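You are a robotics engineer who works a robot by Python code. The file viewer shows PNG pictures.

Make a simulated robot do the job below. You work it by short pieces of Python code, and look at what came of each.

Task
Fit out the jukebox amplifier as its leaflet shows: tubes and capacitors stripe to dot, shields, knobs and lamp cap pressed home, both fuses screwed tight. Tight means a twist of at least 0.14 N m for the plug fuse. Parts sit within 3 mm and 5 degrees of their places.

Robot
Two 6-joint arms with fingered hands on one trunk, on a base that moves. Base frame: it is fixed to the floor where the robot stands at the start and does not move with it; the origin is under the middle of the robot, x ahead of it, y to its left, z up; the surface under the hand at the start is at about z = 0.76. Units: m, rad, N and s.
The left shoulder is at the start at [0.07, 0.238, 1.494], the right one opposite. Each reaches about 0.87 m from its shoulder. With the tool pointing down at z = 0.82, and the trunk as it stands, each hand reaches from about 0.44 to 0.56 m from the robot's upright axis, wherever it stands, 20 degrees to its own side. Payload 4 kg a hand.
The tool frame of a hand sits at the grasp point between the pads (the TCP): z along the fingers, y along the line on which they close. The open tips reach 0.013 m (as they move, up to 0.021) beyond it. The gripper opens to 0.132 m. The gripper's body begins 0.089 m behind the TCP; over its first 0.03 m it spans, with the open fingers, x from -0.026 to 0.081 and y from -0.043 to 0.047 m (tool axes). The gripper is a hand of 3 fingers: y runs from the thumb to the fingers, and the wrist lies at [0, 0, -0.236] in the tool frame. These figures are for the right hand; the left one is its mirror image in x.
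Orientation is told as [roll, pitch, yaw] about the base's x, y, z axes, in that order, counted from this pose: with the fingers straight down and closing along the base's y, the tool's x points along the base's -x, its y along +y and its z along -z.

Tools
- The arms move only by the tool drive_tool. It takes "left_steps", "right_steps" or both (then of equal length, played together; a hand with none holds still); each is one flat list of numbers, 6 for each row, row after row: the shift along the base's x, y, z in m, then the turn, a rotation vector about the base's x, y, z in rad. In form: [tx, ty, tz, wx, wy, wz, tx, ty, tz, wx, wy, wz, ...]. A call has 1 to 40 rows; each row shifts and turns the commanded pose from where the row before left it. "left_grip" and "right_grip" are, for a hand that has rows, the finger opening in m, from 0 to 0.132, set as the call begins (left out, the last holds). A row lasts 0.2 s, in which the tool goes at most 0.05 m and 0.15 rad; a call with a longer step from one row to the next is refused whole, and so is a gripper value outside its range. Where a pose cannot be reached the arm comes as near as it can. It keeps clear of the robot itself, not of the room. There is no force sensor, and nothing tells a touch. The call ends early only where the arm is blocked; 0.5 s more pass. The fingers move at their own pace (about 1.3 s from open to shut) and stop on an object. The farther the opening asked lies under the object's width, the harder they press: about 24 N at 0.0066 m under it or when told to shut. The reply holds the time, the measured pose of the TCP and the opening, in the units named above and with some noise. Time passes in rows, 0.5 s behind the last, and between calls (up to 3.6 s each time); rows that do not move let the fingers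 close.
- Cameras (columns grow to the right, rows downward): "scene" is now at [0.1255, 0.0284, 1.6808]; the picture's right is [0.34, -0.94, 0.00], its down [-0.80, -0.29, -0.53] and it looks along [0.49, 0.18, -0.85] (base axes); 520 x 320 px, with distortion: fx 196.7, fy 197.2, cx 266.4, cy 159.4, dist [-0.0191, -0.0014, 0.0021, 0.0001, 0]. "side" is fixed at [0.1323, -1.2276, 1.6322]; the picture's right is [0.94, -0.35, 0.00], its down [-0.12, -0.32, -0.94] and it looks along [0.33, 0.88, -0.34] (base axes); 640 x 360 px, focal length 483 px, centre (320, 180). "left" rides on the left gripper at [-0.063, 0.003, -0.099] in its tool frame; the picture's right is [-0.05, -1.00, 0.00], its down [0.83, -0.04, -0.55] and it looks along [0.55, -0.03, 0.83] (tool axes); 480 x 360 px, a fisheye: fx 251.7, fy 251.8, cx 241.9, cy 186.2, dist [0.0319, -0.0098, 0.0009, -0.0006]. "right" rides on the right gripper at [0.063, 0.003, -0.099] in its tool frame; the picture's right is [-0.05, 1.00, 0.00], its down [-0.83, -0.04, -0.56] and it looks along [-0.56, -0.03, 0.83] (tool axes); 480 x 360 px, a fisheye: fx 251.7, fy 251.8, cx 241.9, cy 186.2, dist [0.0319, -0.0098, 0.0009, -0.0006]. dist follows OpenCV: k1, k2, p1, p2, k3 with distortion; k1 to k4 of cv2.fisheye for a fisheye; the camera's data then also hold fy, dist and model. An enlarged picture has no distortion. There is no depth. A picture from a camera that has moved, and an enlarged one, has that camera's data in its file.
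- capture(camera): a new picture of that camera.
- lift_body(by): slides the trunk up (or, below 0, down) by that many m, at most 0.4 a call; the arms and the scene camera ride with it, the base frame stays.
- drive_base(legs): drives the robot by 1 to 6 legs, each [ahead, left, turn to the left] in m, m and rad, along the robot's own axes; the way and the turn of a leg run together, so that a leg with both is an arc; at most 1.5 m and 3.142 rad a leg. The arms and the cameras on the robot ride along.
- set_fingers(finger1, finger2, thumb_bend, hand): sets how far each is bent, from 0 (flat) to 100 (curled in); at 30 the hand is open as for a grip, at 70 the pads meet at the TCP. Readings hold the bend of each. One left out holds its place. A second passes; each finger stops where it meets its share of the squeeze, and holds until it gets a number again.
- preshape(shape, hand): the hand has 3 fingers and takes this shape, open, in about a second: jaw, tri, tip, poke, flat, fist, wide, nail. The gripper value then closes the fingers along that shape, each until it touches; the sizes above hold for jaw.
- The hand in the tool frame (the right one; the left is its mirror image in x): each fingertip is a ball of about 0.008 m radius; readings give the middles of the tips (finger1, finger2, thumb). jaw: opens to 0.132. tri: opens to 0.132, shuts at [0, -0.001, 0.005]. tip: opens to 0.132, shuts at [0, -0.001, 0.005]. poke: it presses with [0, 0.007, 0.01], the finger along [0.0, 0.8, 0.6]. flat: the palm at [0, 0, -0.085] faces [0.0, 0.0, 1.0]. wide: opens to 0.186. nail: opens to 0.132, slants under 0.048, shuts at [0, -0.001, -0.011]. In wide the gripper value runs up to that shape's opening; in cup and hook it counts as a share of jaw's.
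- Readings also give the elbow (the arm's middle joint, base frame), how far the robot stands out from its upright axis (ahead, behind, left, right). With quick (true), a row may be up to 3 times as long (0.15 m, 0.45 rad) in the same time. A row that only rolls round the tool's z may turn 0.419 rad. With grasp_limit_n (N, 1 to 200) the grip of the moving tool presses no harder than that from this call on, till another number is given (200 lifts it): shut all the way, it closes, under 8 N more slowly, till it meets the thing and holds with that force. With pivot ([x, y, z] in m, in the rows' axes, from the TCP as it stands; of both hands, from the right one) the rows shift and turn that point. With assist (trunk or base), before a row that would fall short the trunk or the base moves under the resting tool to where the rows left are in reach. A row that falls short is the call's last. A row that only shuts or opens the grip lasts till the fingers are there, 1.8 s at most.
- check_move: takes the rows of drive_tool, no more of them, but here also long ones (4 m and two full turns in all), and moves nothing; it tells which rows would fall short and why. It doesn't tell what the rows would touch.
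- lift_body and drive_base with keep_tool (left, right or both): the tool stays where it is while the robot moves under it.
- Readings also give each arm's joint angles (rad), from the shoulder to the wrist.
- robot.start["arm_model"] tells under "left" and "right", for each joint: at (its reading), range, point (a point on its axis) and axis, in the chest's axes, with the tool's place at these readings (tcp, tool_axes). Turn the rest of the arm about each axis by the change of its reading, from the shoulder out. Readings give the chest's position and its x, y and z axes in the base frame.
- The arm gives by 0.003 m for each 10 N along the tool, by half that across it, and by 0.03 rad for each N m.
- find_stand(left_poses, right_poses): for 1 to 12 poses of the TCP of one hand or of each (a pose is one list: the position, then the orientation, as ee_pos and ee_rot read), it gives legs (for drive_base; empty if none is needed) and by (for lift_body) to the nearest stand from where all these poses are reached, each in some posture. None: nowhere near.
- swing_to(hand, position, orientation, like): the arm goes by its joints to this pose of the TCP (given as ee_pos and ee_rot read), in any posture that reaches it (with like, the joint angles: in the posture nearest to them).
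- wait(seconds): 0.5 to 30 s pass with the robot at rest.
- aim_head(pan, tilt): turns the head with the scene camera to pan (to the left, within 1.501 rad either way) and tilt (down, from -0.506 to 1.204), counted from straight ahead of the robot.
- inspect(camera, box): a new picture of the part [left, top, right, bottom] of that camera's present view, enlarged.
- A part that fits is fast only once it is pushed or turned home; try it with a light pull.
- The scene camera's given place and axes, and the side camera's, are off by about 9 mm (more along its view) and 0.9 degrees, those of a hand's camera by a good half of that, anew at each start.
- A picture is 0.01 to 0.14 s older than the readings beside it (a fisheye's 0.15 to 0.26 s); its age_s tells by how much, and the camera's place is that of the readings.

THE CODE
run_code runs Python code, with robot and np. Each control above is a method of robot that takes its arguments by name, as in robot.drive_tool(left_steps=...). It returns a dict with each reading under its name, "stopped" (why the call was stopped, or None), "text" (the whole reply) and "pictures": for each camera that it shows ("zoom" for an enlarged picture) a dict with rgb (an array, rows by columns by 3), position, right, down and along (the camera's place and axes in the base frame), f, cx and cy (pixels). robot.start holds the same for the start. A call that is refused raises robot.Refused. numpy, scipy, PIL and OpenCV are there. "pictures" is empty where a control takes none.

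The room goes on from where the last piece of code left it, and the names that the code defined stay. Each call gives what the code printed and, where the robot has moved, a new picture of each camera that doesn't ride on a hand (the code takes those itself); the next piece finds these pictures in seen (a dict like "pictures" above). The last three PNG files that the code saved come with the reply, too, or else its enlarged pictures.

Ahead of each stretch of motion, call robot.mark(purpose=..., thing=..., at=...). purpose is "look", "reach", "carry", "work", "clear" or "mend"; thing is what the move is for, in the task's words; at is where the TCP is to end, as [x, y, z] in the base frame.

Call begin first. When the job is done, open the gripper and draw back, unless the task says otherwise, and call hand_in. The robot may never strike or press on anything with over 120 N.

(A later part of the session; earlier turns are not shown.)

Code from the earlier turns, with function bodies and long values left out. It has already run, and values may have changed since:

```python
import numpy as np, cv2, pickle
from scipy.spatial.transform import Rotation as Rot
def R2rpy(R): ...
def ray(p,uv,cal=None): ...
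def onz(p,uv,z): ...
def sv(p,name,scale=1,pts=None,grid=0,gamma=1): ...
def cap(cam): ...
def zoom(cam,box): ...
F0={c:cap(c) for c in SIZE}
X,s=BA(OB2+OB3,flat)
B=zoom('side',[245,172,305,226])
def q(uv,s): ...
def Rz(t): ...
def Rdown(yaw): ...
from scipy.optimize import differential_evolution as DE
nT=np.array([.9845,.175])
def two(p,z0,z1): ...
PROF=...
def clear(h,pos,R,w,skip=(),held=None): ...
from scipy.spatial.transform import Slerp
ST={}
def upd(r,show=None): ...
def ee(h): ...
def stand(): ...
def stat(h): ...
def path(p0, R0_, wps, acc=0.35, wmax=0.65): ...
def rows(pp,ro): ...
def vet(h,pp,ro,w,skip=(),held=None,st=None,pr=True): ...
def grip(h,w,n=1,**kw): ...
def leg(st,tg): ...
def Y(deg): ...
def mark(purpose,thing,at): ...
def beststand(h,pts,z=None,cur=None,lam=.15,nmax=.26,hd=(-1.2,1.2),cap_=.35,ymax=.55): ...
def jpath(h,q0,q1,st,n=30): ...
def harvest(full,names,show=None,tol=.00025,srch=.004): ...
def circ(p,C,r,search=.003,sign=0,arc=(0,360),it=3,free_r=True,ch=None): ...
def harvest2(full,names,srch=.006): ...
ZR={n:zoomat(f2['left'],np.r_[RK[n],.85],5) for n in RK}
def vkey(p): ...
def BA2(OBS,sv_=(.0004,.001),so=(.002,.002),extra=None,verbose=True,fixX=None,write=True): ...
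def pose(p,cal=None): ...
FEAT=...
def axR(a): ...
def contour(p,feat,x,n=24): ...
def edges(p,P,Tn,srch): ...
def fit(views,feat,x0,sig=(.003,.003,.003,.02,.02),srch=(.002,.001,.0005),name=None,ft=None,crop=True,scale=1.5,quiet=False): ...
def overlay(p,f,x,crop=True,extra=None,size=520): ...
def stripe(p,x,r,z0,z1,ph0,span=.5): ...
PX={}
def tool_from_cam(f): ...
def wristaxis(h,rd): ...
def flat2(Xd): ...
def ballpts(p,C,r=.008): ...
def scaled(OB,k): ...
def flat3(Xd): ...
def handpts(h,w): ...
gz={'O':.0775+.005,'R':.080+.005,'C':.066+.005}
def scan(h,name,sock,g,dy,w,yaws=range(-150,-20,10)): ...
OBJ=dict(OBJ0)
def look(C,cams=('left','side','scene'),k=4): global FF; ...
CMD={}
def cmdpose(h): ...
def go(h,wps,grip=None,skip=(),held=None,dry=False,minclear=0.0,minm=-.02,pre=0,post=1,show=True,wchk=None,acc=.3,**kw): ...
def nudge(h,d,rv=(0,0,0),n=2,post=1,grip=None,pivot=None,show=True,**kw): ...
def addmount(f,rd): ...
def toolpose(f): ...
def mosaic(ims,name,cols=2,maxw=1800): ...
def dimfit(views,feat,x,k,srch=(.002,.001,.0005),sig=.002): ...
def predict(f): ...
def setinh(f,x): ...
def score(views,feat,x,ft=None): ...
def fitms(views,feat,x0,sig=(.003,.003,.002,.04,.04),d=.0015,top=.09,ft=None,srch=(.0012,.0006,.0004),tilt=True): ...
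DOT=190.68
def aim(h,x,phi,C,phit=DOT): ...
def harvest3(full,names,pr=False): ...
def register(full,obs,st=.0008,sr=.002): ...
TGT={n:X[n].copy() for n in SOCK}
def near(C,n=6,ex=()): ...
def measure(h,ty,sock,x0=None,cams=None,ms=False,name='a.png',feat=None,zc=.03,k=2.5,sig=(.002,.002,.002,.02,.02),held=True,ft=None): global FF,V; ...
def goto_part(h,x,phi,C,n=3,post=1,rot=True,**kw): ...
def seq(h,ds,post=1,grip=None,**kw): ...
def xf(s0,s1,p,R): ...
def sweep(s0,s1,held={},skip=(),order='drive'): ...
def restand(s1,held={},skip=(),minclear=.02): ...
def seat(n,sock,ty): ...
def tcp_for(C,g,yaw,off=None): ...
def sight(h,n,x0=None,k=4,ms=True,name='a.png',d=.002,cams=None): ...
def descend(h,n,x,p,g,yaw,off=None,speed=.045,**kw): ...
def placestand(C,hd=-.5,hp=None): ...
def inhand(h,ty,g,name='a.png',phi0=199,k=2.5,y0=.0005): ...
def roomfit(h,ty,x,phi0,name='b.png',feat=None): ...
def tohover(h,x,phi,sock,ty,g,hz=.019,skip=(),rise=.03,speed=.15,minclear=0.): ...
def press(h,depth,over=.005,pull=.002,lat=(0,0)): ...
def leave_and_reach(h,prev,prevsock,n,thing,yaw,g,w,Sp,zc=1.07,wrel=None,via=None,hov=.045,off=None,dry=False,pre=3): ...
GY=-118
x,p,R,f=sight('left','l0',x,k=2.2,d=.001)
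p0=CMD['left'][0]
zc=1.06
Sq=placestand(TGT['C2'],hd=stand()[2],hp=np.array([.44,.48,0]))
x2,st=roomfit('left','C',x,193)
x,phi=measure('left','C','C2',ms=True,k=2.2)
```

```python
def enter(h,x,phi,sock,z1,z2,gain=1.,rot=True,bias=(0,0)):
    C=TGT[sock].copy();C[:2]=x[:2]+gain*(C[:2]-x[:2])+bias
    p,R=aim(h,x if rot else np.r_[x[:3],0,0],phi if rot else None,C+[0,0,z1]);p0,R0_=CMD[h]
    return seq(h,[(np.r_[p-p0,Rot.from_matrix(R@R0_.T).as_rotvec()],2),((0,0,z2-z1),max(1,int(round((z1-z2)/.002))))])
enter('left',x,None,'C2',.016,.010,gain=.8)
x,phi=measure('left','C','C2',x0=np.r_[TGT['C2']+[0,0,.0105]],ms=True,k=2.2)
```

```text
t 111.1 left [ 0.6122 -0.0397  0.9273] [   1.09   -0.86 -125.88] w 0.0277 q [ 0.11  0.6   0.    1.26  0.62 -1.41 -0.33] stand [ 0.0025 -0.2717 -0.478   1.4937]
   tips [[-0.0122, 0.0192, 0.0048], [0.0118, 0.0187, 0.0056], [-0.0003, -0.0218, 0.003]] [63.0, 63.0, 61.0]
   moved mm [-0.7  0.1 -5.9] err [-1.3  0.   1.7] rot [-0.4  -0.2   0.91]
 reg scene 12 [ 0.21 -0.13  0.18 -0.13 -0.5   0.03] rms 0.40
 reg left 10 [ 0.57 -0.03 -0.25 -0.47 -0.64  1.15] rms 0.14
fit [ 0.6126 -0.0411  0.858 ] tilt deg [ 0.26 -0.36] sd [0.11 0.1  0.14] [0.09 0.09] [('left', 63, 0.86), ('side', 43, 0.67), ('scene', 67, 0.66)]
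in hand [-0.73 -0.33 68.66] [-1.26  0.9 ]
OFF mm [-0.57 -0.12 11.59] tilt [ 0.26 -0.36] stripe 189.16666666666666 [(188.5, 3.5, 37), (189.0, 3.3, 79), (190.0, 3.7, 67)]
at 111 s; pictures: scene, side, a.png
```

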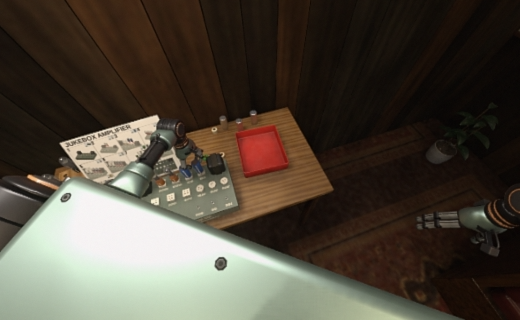

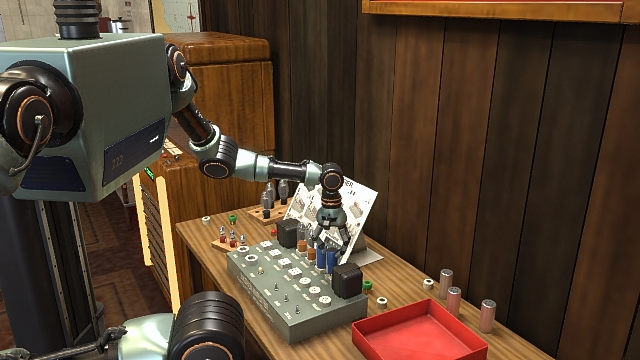

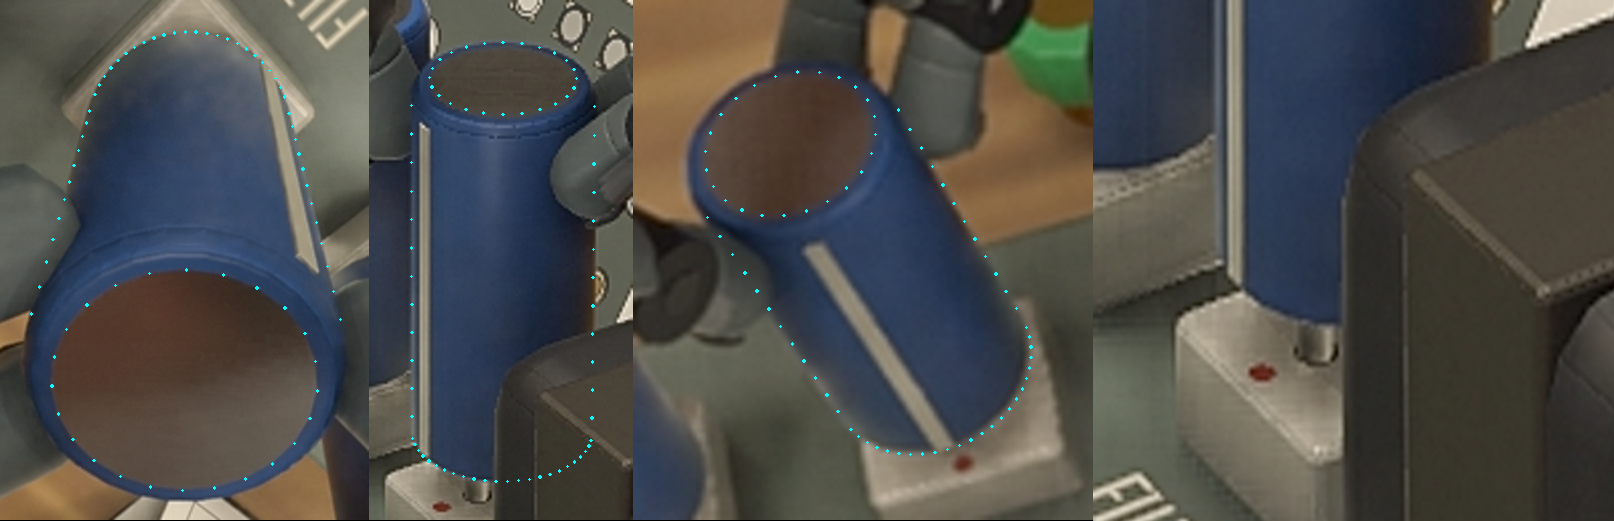

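```python
mark('work','second capacitor',CMD['left'][0]-[0,0,.010])
press('left',.0098,over=.005,pull=.003,lat=(.0006,.0002))
x,phi=measure('left','C','C2',x0=np.r_[TGT['C2']+[0,0,.0006]],ms=True,k=2.2)
```

```text
t 113.2 left [ 0.6137 -0.0403  0.9154] [   0.92   -0.92 -125.99] w 0.0275 q [ 0.12  0.58  0.    1.23  0.61 -1.39 -0.35] stand [ 0.0025 -0.2717 -0.478   1.4931]
   tips [[-0.0121, 0.0213, 0.0052], [0.0118, 0.0187, 0.0056], [-0.0003, -0.0218, 0.003]] [62.0, 63.0, 61.0]
   moved mm [  1.5  -0.6 -11.9] err [-0.4 -0.8 -3.4] rot [-0.34 -0.02  0.79]
 reg scene 11 [ 0.25 -0.13  0.16 -0.13 -0.56 -0.03] rms 0.27
 reg left 10 [ 1.09 -0.02 -1.03 -0.97 -1.08 -1.78] rms 0.12
fit [ 0.6132 -0.0411  0.847 ] tilt deg [0.43 0.32] sd [0.1  0.1  0.14] [0.09 0.09] [('left', 68, 0.85), ('side', 44, 0.59), ('scene', 62, 0.85)]
in hand [-0.83 -0.79 69.05] [-1.01  1.51]
OFF mm [ 0.03 -0.07  0.6 ] tilt [0.43 0.32] stripe 188.46666666666667 [(187.2, 3.7, 44), (188.0, 3.9, 67), (190.2, 3.7, 67)]
at 113 s; pictures: scene, side, a.png
```

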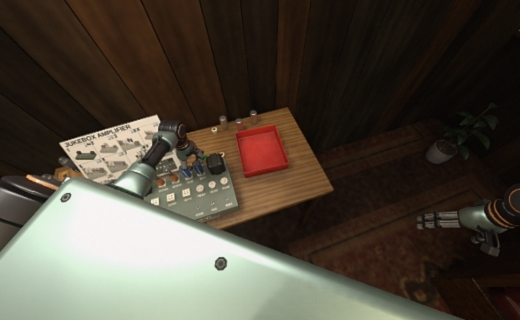

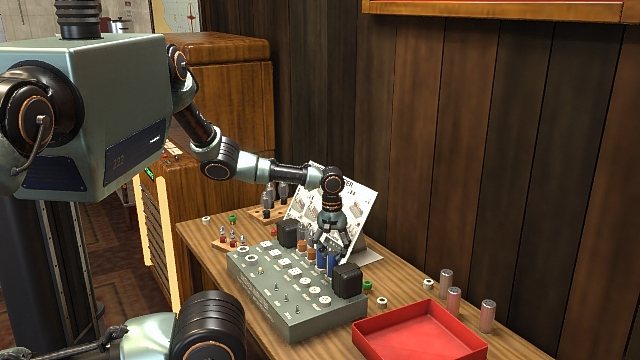

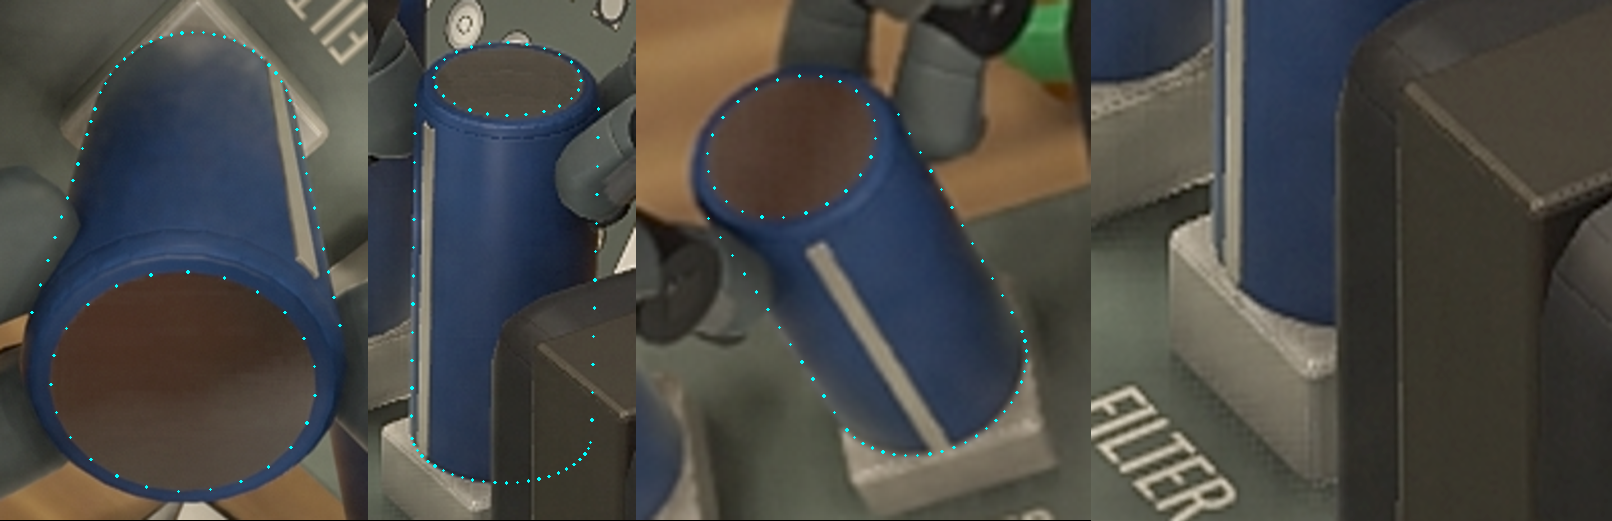

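```python
seat('l0','C2','C')
FO=[('c',0.0003,.016,'low'),('s',.003,.027,.016,.016),('c',.1155,.005,'all'),('c',.0995,.0135,'front'),('c',.0875,.0128,'front'),('s',.04,.072,.0165,.0216),('s',.082,.100,.0216,.0185)]
vs=[ZR['l1'],ZR['l2'],ZR['r3'],B,B];xs=[PX['l1'],PX['l2'],PX['r3'],PX['r0'],PX['l2']];xs=[np.r_[x_[:2],.7799,0,0] for x_ in xs]
FO2=[dimfit(vs,FO,xs,k,srch=(.0015,.001,.0006,.0004)) for k in range(len(FO))]
mosaic([overlay(v,FO2,x_,size=700) for v,x_ in zip(vs,xs)],'a.png',5)
for a,b,path_ in [('r0','O1',[(.52,.5,.965),(.48,.35,.965)]),('l1','O2',[(.52,.5,.965),(.41,.25,.965)]),('l2','O3',[(.52,.5,.965),(.41,.25,.965)]),('r3','O1',[(.58,.55,1.01),(.48,.35,.98)]),('l1','O1',[(.52,.6,.965),(.48,.35,.965)])]:
    print(a,b,beststand('left',two(PX[a],.868,.93)+two(TGT[b],.93,.98)+path_,z=1.494))
```

```text
('c', 0.0003, 0.016, 'low') -> [0.0005 0.0163] inl 0.68 115
('s', 0.003, 0.027, 0.016, 0.016) -> [0.0156 0.016 ] inl 0.67 94
('c', 0.1155, 0.005, 'all') -> [0.1166 0.0052] inl 0.69 89
('c', 0.0995, 0.0135, 'front') -> [0.1023 0.0138] inl 0.7 105
('c', 0.0875, 0.0128, 'front') -> [0.0904 0.013 ] inl 0.78 111
('s', 0.04, 0.072, 0.0165, 0.0216) -> [0.0169 0.0228] inl 0.57 53
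('s', 0.082, 0.1, 0.0216, 0.0185) -> [0.0217 0.0181] inl 0.63 92
r0 O1 (array([-0.112,  0.476, -0.864,  1.494]), np.float64(0.359))
l1 O2 (array([-0.044,  0.469, -0.861,  1.494]), np.float64(0.288))
l2 O3 (array([-0.001,  0.428, -0.867,  1.494]), np.float64(0.25))
r3 O1 (array([ 0.048,  0.55 , -0.955,  1.494]), np.float64(0.209))
l1 O1 (array([-0.082,  0.517, -0.879,  1.494]), np.float64(0.332))
at 113 s; pictures: a.png
```

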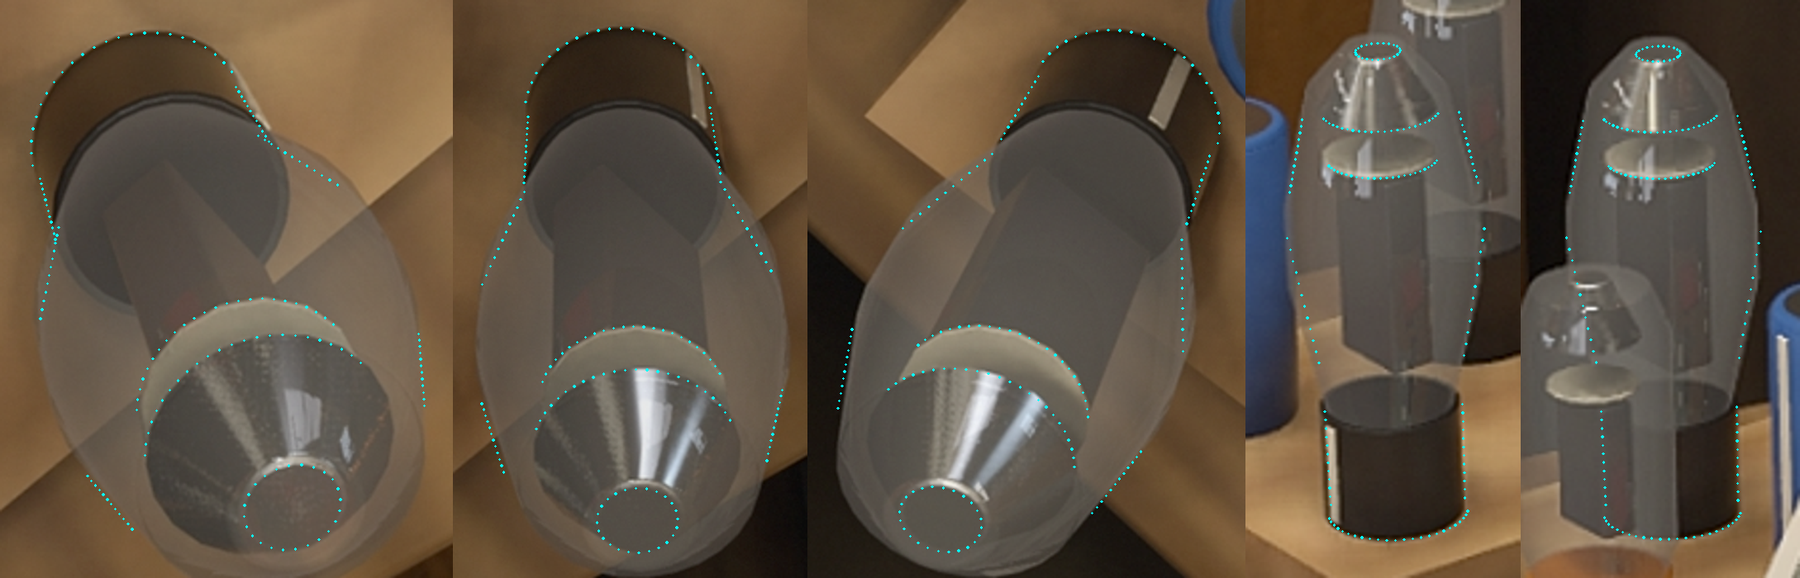

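```python
FEAT['O']=[('c',0.0003,.0161,'low'),('s',.003,.027,.0161,.0161),('c',.1166,.0051,'all'),('c',.1023,.0138,'front'),('c',.0904,.013,'front'),('s',.045,.070,.0178,.0223)]
PROF['O']=([0,.030,.075,.104,.119],[.016,.016,.0228,.0177,.008]);gz['O']=.090
def opts(a,b):
    via=[(.53,.52,.975)]+([(.47,.33,.975)] if b=='O1' else [(.415,.24,.975),(X[b][0]-.05,X[b][1],.975)])
    if a=='r3': via=[(.65,.61,1.0),(.56,.52,1.01)]+via[1:]
    return two(PX[a],.868,.93)+two(TGT[b],.93,.975)+via
for a in ['r0','l1','l2','r3']:
    print(a,[beststand('left',opts(a,b),z=1.494,ymax=.56) for b in ['O1','O2','O3','O4']])
for pr_ in [[('r0','O1'),('l1','O2')],[('r3','O1'),('l2','O2')],[('l2','O2'),('l1','O3')],[('l1','O3'),('r0','O4')],[('l2','O2'),('l1','O3'),('r0','O4')]]:
    print(pr_,beststand('left',sum([opts(*p_) for p_ in pr_],[]),z=1.494,ymax=.56))
```

```text
r0 [(array([-0.129,  0.492, -0.961,  1.494]), np.float64(0.359)), (array([ 0.008,  0.56 , -1.057,  1.494]), np.float64(0.272)), (array([-0.099,  0.3  , -0.724,  1.494]), np.float64(0.248)), (array([-0.068,  0.221, -0.617,  1.494]), np.float64(0.201))]
l1 [(array([-0.093,  0.544, -0.99 ,  1.494]), np.float64(0.323)), (array([-0.047,  0.479, -0.891,  1.494]), np.float64(0.267)), (array([-0.053,  0.366, -0.775,  1.494]), np.float64(0.225)), (array([-0.03 ,  0.291, -0.677,  1.494]), np.float64(0.117))]
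l2 [(array([-0.025,  0.56 , -0.885,  1.494]), np.float64(0.277)), (array([-0.022,  0.519, -0.97 ,  1.494]), np.float64(0.269)), (array([-0.011,  0.433, -0.874,  1.494]), np.float64(0.187)), (array([ 0.009,  0.347, -0.743,  1.494]), np.float64(0.063))]
r3 [(array([ 0.046,  0.56 , -0.922,  1.494]), np.float64(0.174)), (array([ 0.034,  0.56 , -0.949,  1.494]), np.float64(0.093)), (array([ 0.039,  0.471, -0.827,  1.494]), np.float64(0.013)), (array([ 0.056,  0.38 , -0.701,  1.494]), np.float64(-0.069))]
[('r0', 'O1'), ('l1', 'O2')] (array([-0.056,  0.463, -0.86 ,  1.494]), np.float64(0.266))
[('r3', 'O1'), ('l2', 'O2')] (array([ 0.034,  0.56 , -0.949,  1.494]), np.float64(0.093))
[('l2', 'O2'), ('l1', 'O3')] (array([-0.012,  0.427, -0.844,  1.494]), np.float64(0.163))
[('l1', 'O3'), ('r0', 'O4')] (array([-0.03 ,  0.291, -0.677,  1.494]), np.float64(0.117))
[('l2', 'O2'), ('l1', 'O3'), ('r0', 'O4')] (array([ 0.009,  0.347, -0.743,  1.494]), np.float64(0.063))
at 113 s; pictures: none, as the robot has not moved
```

```python
z=zoom('side',[165,215,260,360]);sv(z,'a.png',2.5,grid=20,gamma=.55)
fr=cap('right');sv(fr,'b.png',2,gamma=.6,grid=20)
print(stand(),ST['stands out'])
```

```text
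[ 0.0025 -0.2717 -0.478   1.4931] [0.497, 0.267, 0.533, 0.561]
at 113 s; pictures: a.png, b.png
```

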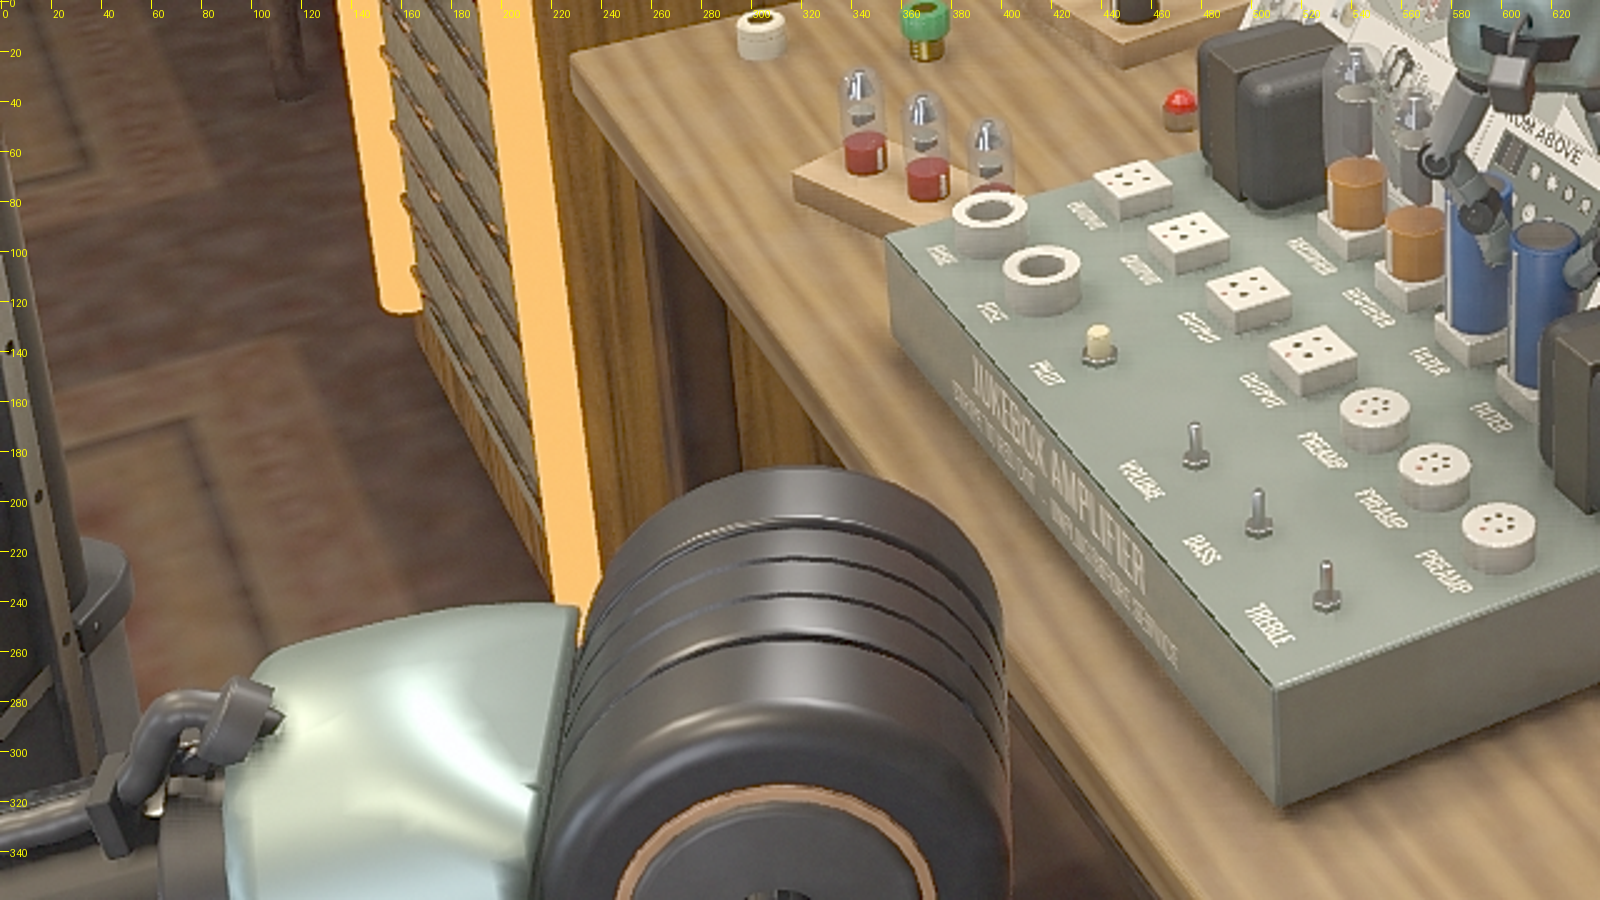

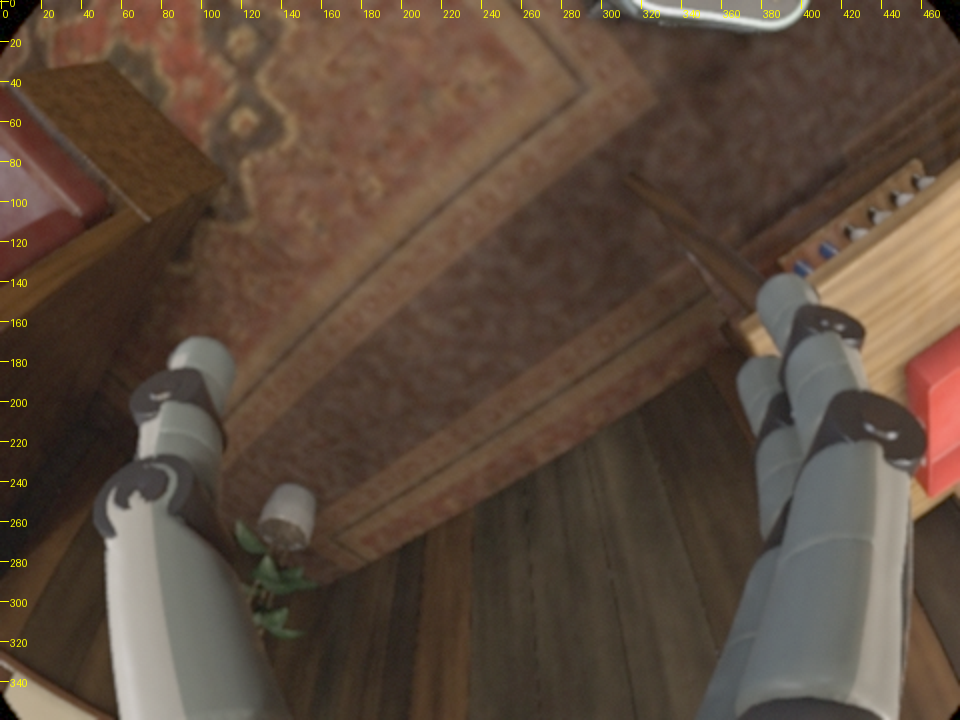

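```python
z1=zoom('right',[375,65,480,150]);sv(z1,'a.png',2.2,grid=20,gamma=.6)
z2=zoom('right',[295,70,400,190]);sv(z2,'b.png',2,grid=20,gamma=.5)
print('leg foot',onz(fr,(315,89),0),'base',onz(fr,(385,14),.25),onz(fr,(402,3),.25),onz(fr,(320,5),.25))
for uv in [(637,200),(665,200),(728,330)]:
    t,d=ray(z,q(uv,2.5));d=d[0];print([ (t+d*(yy-t[1])/d[1]).round(3) for yy in (.58,.62,.66)])
```

```text
leg foot [ 0.4926 -0.618   0.    ] base [ 0.2589 -0.269   0.25  ] [ 0.2416 -0.174   0.25  ] [ 0.138  -0.4988  0.25  ]
[array([0.23 , 0.58 , 0.701]), array([0.232, 0.62 , 0.681]), array([0.234, 0.66 , 0.66 ])]
[array([0.247, 0.58 , 0.698]), array([0.25 , 0.62 , 0.677]), array([0.252, 0.66 , 0.656])]
[array([0.279, 0.58 , 0.594]), array([0.282, 0.62 , 0.571]), array([0.285, 0.66 , 0.548])]
at 113 s; pictures: a.png, b.png
```

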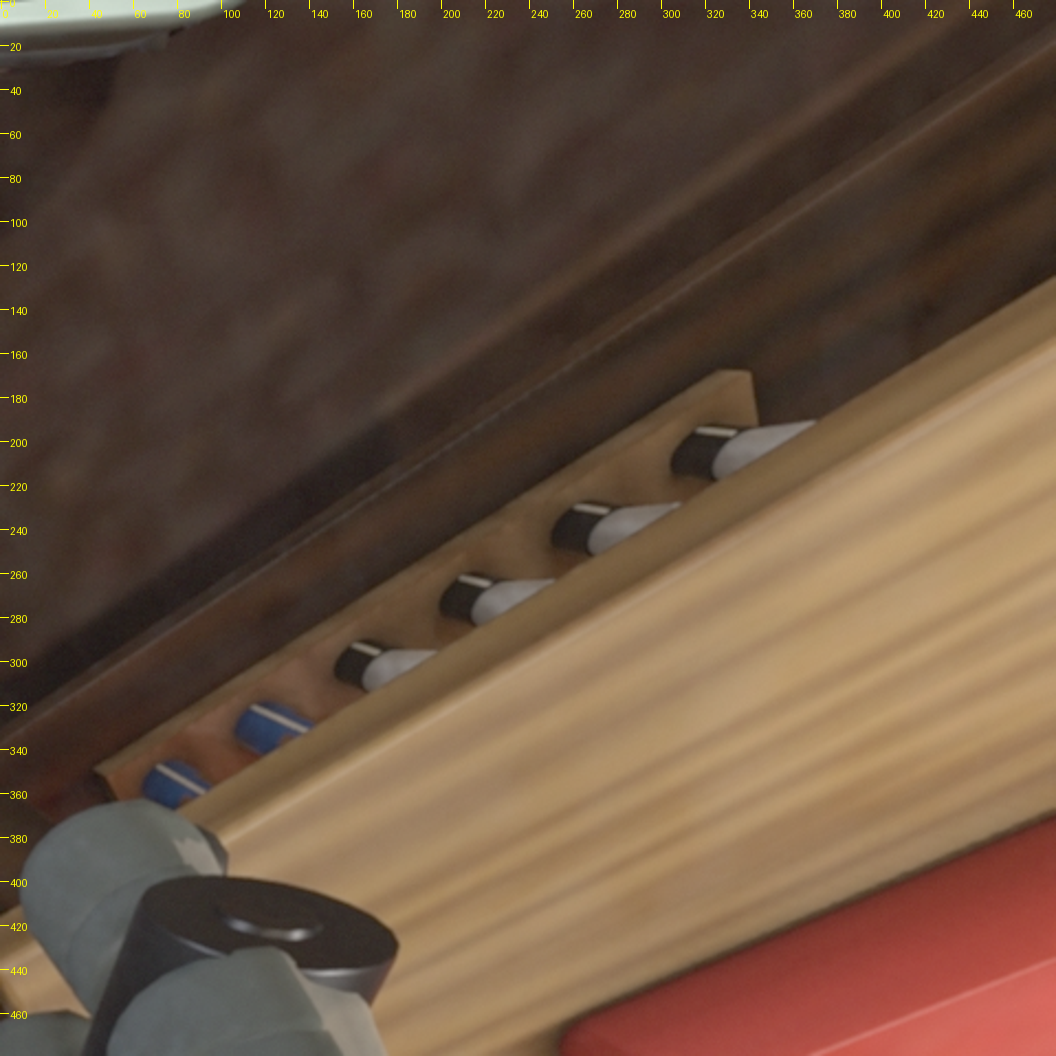

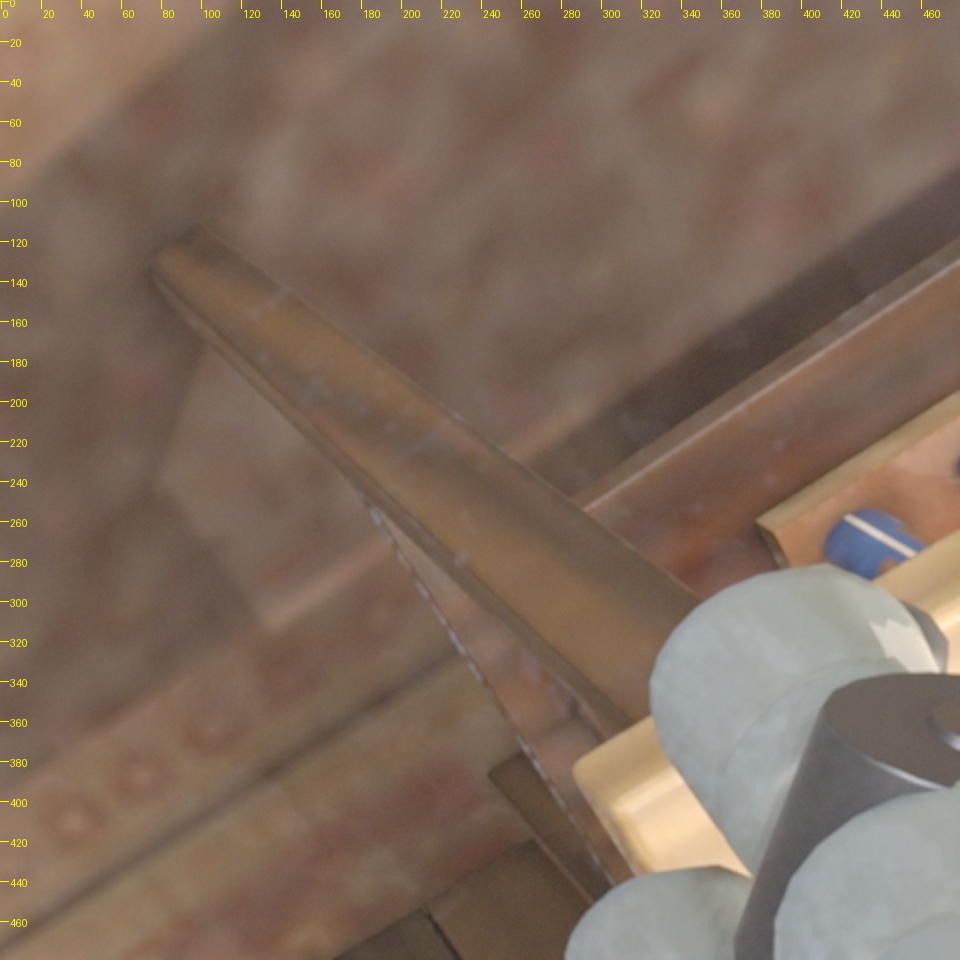

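```python
t,d=ray(F0['side'],q((520,818),2.5));d=d[0];zs_=(t+d*(.63-t[1])/d[1]);print('stretcher',zs_)
for zz in [.15,.2,.25,.3]: print(zz,[round(float(onz(z1,q(uv,2.2),zz)[:2]@nT),3) for uv in [(20,720),(500,400),(1040,50)]])
LEGS=np.array([[.262,.64],[.505,-.61]]);SHELF=.55
def baseclear(s):
    l=(LEGS-s[:2])@Rz(s[2])[:2,:2];d=abs(l)-[.15,.16];dl=(np.linalg.norm(np.maximum(d,0),axis=1)+np.minimum(d.max(1),0)-.085-.028).min()
    c=np.array([[.15,.16],[.15,-.16],[-.15,.16],[-.15,-.16]])@Rz(s[2])[:2,:2].T+s[:2]
    return min(dl,SHELF-(c@nT).max()-.085)
def beststand(h,pts,z=None,cur=None,lam=.15,nmax=.26,hd=(-1.2,1.2),cap_=.35,ymax=.55,bc=.05):
    pts=np.array(pts)
    def f(x):
        m=min(ARM[h].solve(x,pts,Rdown(0))[1].min(),cap_)
        return -m+10*max(0,x[:2]@nT-nmax)+10*max(0,bc-baseclear(x))+(0 if cur is None else lam*(np.linalg.norm(x[:2]-cur[:2])+.3*abs(x[2]-cur[2])+abs(x[3]-cur[3])))
    r=DE(f,[(-.25,.5),(-.8,ymax),hd,(1.15,1.495) if z is None else (z-1e-4,z+1e-4)],seed=1,maxiter=120,popsize=15,tol=1e-4,polish=False)
    return np.round(r.x,3),round(ARM[h].solve(r.x,pts,Rdown(0))[1].min(),3)
_sweep=sweep
def sweep(s0,s1,held={},skip=(),order='drive'):
    l=leg(s0,s1);b=[]
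    for t in np.linspace(0,1,15):
        th=l[2]*t;Vm=np.array([[np.sin(th),-(1-np.cos(th))],[1-np.cos(th),np.sin(th)]])/th if abs(th)>1e-5 else np.eye(2)
        b.append(baseclear(np.r_[s0[:2]+Rz(s0[2])[:2,:2]@Vm@(np.array(l[:2])*t),s0[2]+th]))
    print('  base clear %.0f mm'%(min(b)*1000));return min(_sweep(s0,s1,held,skip,order),min(b))
print(baseclear(np.array([.14,.373,-.506])))
Sp,m=beststand('left',opts('r0','O1')+opts('l1','O2'),z=1.494);print(Sp,m,baseclear(Sp))
GY=-118
pg=tcp_for(OBJ['r0'][1],gz['O'],GY);pt,Rt=xf(Sp,stand(),np.r_[pg[:2],1.03],Y(GY));print(pt,np.degrees(R2rpy(Rt)))
pp,ro=leave_and_reach('left','second capacitor','C2','r0','first output tube',GY,gz['O'],.045,Sp,zc=1.03,dry=True)
sv_=CMD['left'];CMD['left']=(pp[-1],ro[-1].as_matrix());sweep(stand(),Sp);CMD['left']=sv_
```

```text
stretcher [0.2867 0.63   0.2629]
0.15 [0.623, 0.62, 0.625]
0.2 [0.591, 0.589, 0.593]
0.25 [0.56, 0.557, 0.562]
0.3 [0.528, 0.526, 0.53]
0.019673540746332607
[-0.056  0.463 -0.859  1.494] 0.266 0.0834018516590458
[0.5364 0.0622 1.0291] [  0.       0.     -96.1703]
rows 11 margins [ 0.41 -0.34  0.77  1.44  0.42  2.39] clear 9.3 mm tr2 row 0
  base clear 83 mm
  sweep left 68 mm iR1
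  sweep right 317 mm table
at 113 s; pictures: none, as the robot has not moved
```

```python
def leave_and_reach(h,prev,prevsock,n,thing,yaw,g,w,Sp,zc=1.07,wrel=None,via=None,hov=.045,off=None,dry=False,pre=3,vyaw=None,mids=()):
    pg=tcp_for(OBJ[n][1],g,yaw,off);pt,Rt=xf(Sp,stand(),np.r_[pg[:2] if via is None else via,zc],Y(yaw if vyaw is None else vyaw));p0=CMD[h][0];pt[2]=zc
    wps=[(np.r_[p0[:2],p0[2]+.045],None,.1),(np.r_[p0[:2],zc],None,.18,.035),(pt,Rt,.18)] if np.linalg.norm(pt[:2]-p0[:2])>.03 else [(np.r_[p0[:2],p0[2]+.045],None,.1),(pt,Rt,.18)]
    wp2=[(m,Y(yaw),.18,.04) for m in mids]+[(pg+[0,0,hov],Y(yaw),.12)];wr=w if wrel is None else wrel
    pp,ro=go(h,wps,grip=wr,skip=('i'+prevsock,),dry=True);sv_=CMD[h];CMD[h]=(pp[-1],ro[-1].as_matrix());c=sweep(stand(),Sp);p1,R1=xf(stand(),Sp,*CMD[h]);CMD[h]=sv_
    pp,ro=path(p1,R1,wp2);m,c2=vet(h,pp,ro,w,st=Sp)
    if dry: return
    assert c>.015 and m>.05 and c2>.003
    mark('clear',prev,pt);go(h,wps,grip=wr,pre=pre,post=0,skip=('i'+prevsock,),show=False)
    mark('reach',thing,pg);restand(Sp,minclear=.015)
    go(h,wp2,post=2,grip=None if wrel is None else w)
leave_and_reach('left','second capacitor','C2','r0','first output tube',GY,gz['O'],.057,Sp,zc=1.0,wrel=.045,via=(.53,.50),vyaw=-135,mids=[np.r_[PX['r0'][:2],.97]],hov=.05)
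x,p,R,f=sight('left','r0',OBJ['r0'][1]+[0,0,.0004],k=3)
```

```text
rows 9 margins [0.87 0.42 0.73 1.97 0.45 2.64] clear 9.3 mm tr2 row 0
  base clear 83 mm
  sweep left 49 mm iR1
  sweep right 317 mm table
rows 7 margins [0.77 0.32 0.73 1.85 0.59 2.62] clear 24.6 mm r0 row 7
rows 9 margins [0.87 0.42 0.73 1.97 0.45 2.64] clear 9.3 mm tr2 row 0
  base clear 83 mm
  sweep left 46 mm iR1
  sweep right 318 mm table
stand [-0.0371  0.4825 -0.864   1.4943] wanted [-0.056  0.463 -0.859  1.494]
t 121.5 left [0.5461 0.5133 0.9996] [   0.4     0.11 -134.87] w 0.0454 q [-0.3   0.95  0.    1.8   0.9  -1.4   0.27] stand [-0.0371  0.4825 -0.864   1.4943]
   tips [[-0.012, 0.0309, 0.0051], [0.0121, 0.0317, 0.005], [0.0001, -0.0314, 0.0041]] [56.0, 56.0, 56.0]
t 121.5 right [-0.0986 -0.0937  1.0896] [  0.    -0.17 -49.9 ] w 0.132 q [-0.05  0.88  0.    1.93  0.9  -1.75 -1.29] stand [-0.0371  0.4825 -0.864   1.4943]
   tips [[0.0114, 0.0746, 0.0054], [-0.0122, 0.0745, 0.005], [0.0001, -0.0752, 0.0045]] [30.0, 30.0, 30.0]
rows 7 margins [0.77 0.36 0.73 1.9  0.57 2.55] clear 24.6 mm r0 row 7
t 123.3 left [0.5616 0.5733 0.9192] [   0.17    0.17 -117.57] w 0.0564 q [-0.33  0.86  0.    1.52  0.87 -1.2   0.35] stand [-0.0371  0.4825 -0.864   1.4938]
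   tips [[-0.0121, 0.0363, 0.0047], [0.012, 0.0361, 0.0057], [0.0003, -0.0378, 0.004]] [53.0, 53.0, 53.0]
   err mm [-2.2 -1.2 -0.3] rot deg [ 0.07 -0.23  0.43]
fit [0.565 0.574 0.78 ] tilt deg [-0.07 -0.02] sd [0.08 0.08 0.18] [0.04 0.04] [('left', 124, 0.77)]
part in tool [  2.27   1.09 139.76] tool [0.5626 0.5723 0.9198] cmd [0.5638 0.5745 0.9195] [(194.6, 4.0, 55)]
at 123 s; pictures: scene, side, a.png
```

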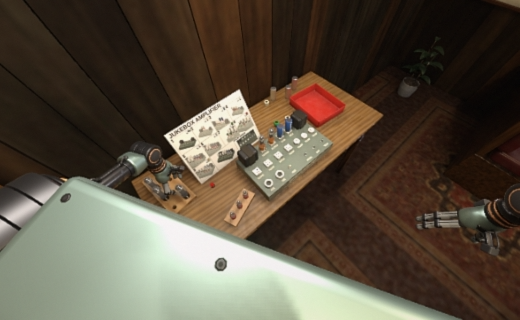

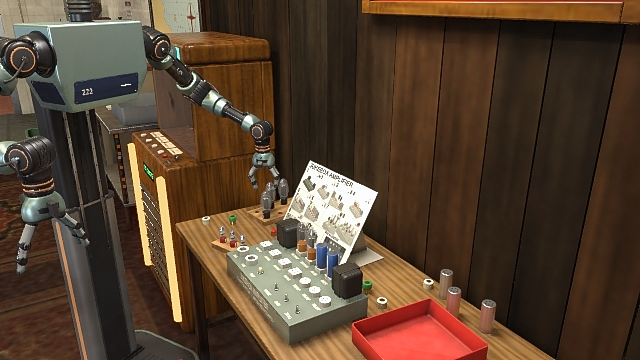

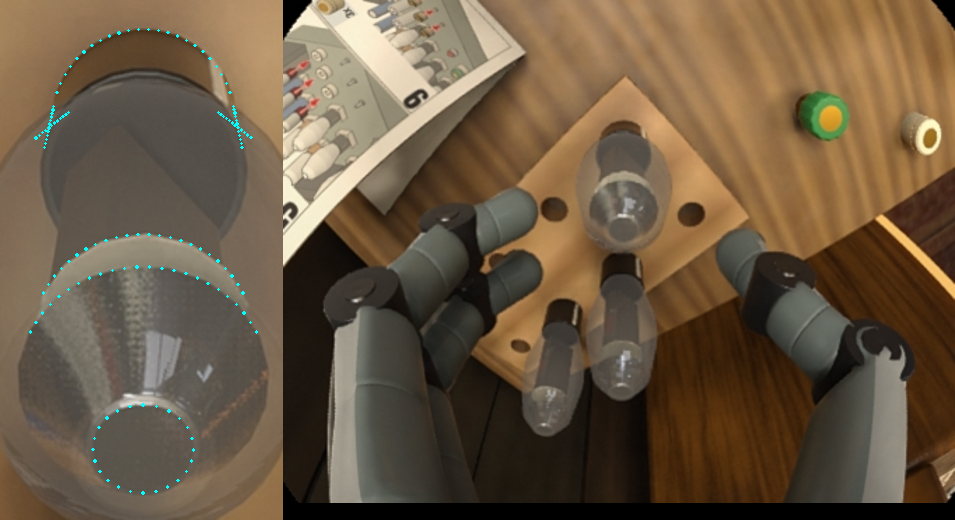

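```python
descend('left','r0',x,(p+CMD['left'][0])/2,gz['O'],GY)
x,p,R,f=sight('left','r0',x,k=2,d=.001);print('at contact height',(R.T@(x[:3]+[0,0,.085]-p)*1000).round(2))
```

```text
rows 7 margins [0.83 0.51 1.   2.   0.79 2.67] clear 57.7 mm leaflet row 7
t 125.2 left [0.5631 0.5747 0.8708] [   0.17    0.17 -117.57] w 0.0564 q [-0.24  0.72  0.    1.33  0.77 -1.16  0.22] stand [-0.0371  0.4825 -0.864   1.4938]
   tips [[-0.0121, 0.0363, 0.0047], [0.012, 0.0361, 0.0057], [0.0003, -0.0378, 0.004]] [53.0, 53.0, 53.0]
   err mm [-1.2 -0.7  0.9] rot deg [ 0.07 -0.23  0.43]
fit [0.5653 0.5753 0.7802] tilt deg [-0.1  -0.05] sd [0.09 0.1  0.16] [0.05 0.05] [('left', 111, 0.71)]
part in tool [ 0.27  1.22 90.24] tool [0.5636 0.5756 0.8705] cmd [0.5643 0.5754 0.8699] [(196.4, 3.7, 65)]
at contact height [0.48 1.68 5.24]
at 125 s; pictures: scene, side, a.png
```

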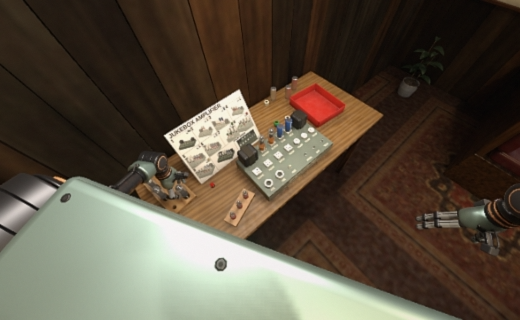

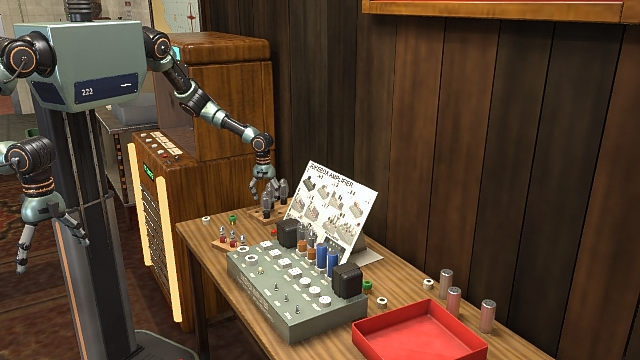

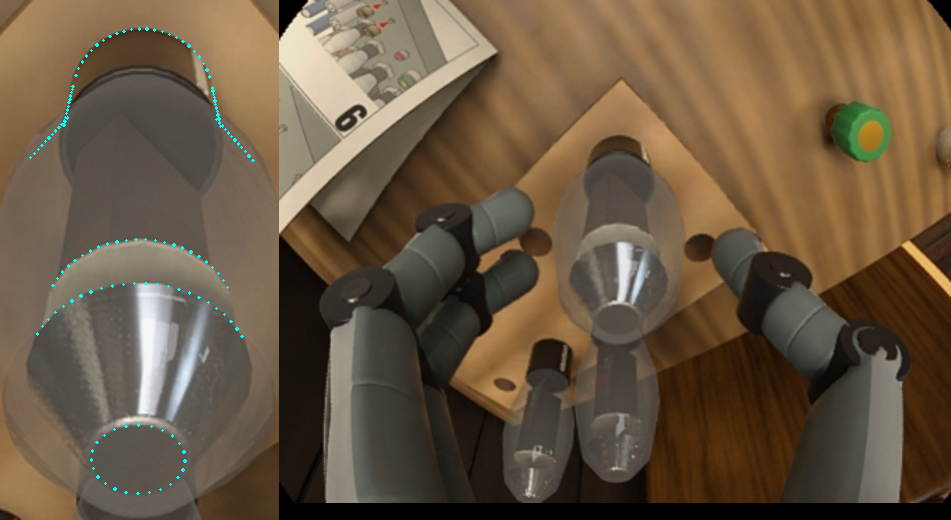

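```python
grip('left',0.0)
mark('carry','first output tube',TGT['O1']+[0,0,.089])
p0=CMD['left'][0]
r=go('left',[(p0+[0,0,.018],None,.04),(p0+[0,0,.04],None,.08)],skip=('r0','rack','table'),held=('O',.089),post=0)
x,phi=inhand('left','O',.088,phi0=198,k=2,y0=.001)
x2,st=roomfit('left','O',x,198)
```

```text
t 126.9 left [0.5628 0.5748 0.8705] [   0.17    0.17 -117.57] w 0.0338 q [-0.24  0.72  0.    1.33  0.77 -1.16  0.22] stand [-0.0371  0.4825 -0.864   1.4937]
   tips [[-0.0118, 0.0244, 0.0053], [0.0116, 0.0262, 0.0048], [-0.0005, -0.024, 0.0048]] [60.0, 59.0, 60.0]
rows 5 margins [0.85 0.53 1.   2.02 0.8  2.7 ] clear 55.0 mm l1 row 0
t 128.3 left [0.5666 0.5755 0.9088] [   0.17    0.17 -117.57] w 0.0334 q [-0.31  0.83  0.    1.48  0.85 -1.19  0.32] stand [-0.0371  0.4825 -0.864   1.4937]
   tips [[-0.0118, 0.0244, 0.0053], [0.0116, 0.0262, 0.0048], [-0.0005, -0.024, 0.0048]] [60.0, 59.0, 60.0]
   err mm [ 2.3  0.1 -1.1] rot deg [ 0.07 -0.23  0.43]
fit [0.5663 0.5741 0.8206] tilt deg [-0.04  0.8 ] sd [0.13 0.12 0.24] [0.09 0.08] [('left', 115, 0.77)]
fit [0.5664 0.5742 0.8206] tilt deg [-0.04  0.78] sd [0.13 0.12 0.25] [0.09 0.08] [('left', 116, 0.74)]
in hand [ 0.02  0.71 89.42] [0.63 0.92]
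stripe (195.2, 4.1, 70)
fit [0.5668 0.5761 0.8194] tilt deg [0.03 0.59] sd [0.14 0.13 0.09] [0.09 0.1 ] [('side', 115, 0.77), ('scene', 118, 0.95)]
room [0.5668 0.5761 0.8194 0.0006 0.0103] [(191.6, 4.7, 106), (198.4, 3.2, 95)]
at 128 s; pictures: scene, side, a.png, b.png
```

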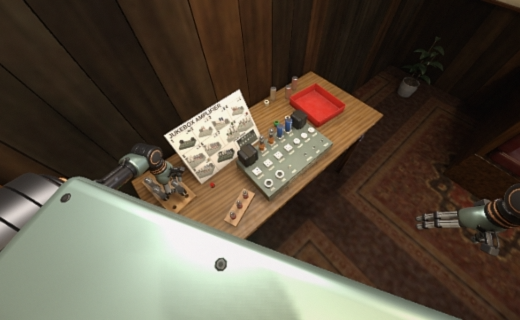

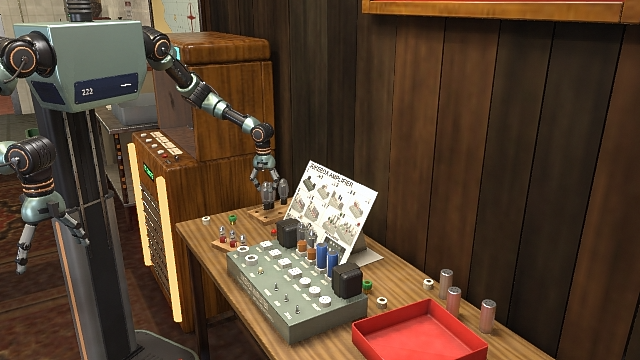

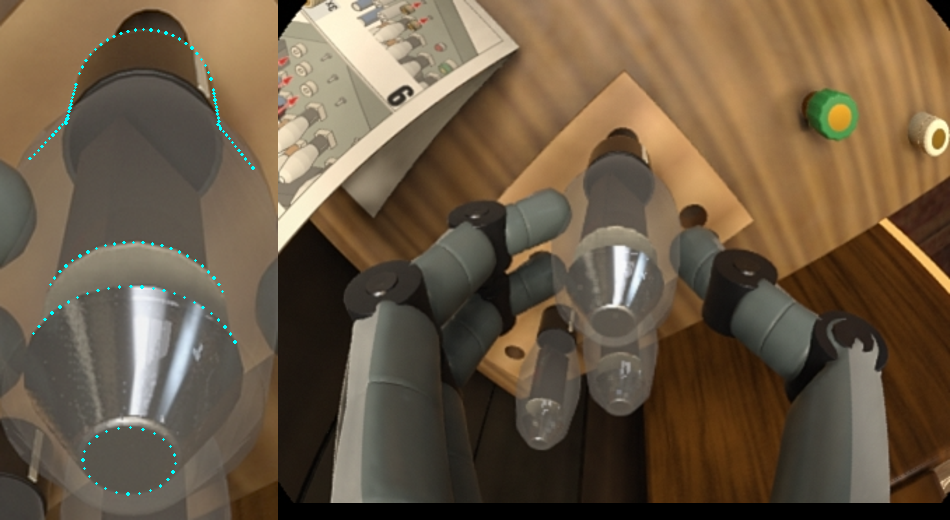

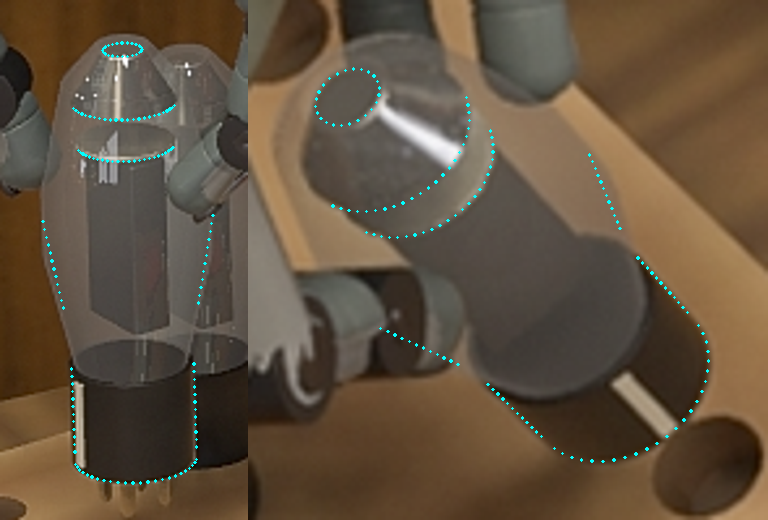

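```python
def carry(h,x,phi,sock,ty,g,via,hz=.018,skip=(),dry=False,rise=.02,phit=DOT,minclear=.003,minm=.02):
    ph,Rh=aim(h,x,phi,TGT[sock]+[0,0,hz],phit);R0_=CMD[h][1];sl=Slerp([0,1],Rot.from_matrix([R0_,Rh]));n=len(via)+1
    wps=[(v[:3],sl((i+1)/n).as_matrix(),.17,v[3] if len(v)>3 else .05) for i,v in enumerate(via)]+[(ph+[0,0,rise],Rh,.15,.015),(ph,None,.05)]
    return go(h,wps,skip=skip+('s'+sock,),held=(ty,g),post=2,dry=dry,minclear=minclear,minm=minm)
carry('left',x2,197.5,'O1','O',.0895,[(.535,.53,.96),(.48,.34,.975)],skip=('r0',))
x,phi=measure('left','O','O1',ms=True,k=2)
```

```text
rows 16 margins [0.83 0.36 0.76 2.02 0.26 2.56] clear 23.4 mm chassis row 16
t 132.0 left [0.4716 0.2268 0.9551] [   0.69    0.46 -124.27] w 0.0334 q [ 0.33 -0.04  0.    1.31 -0.05 -1.63  0.28] stand [-0.0371  0.4825 -0.864   1.4948]
   tips [[-0.0118, 0.0244, 0.0053], [0.0116, 0.0262, 0.0048], [-0.0005, -0.024, 0.0048]] [60.0, 59.0, 60.0]
   err mm [-0.7 -1.3  0.2] rot deg [ 0.09 -0.24  0.54]
 reg scene 10 [ 0.06 -0.13  0.07 -0.29 -0.14  0.07] rms 0.32
 reg left 3 [ 0.49  0.59 -0.17  0.6  -0.53  0.2 ] rms 0.12
fit [0.4739 0.2271 0.8651] tilt deg [0.25 0.23] sd [0.08 0.08 0.08] [0.05 0.06] [('left', 115, 0.7), ('side', 123, 0.85), ('scene', 99, 0.77)]
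in hand [ 0.87  0.53 90.27] [0.43 1.02]
OFF mm [-1.93 -1.13 18.75] tilt [0.25 0.23] stripe 188.96666666666667 [(187.5, 4.1, 76), (186.2, 4.5, 119), (193.2, 3.4, 90)]
at 132 s; pictures: scene, side, a.png
```

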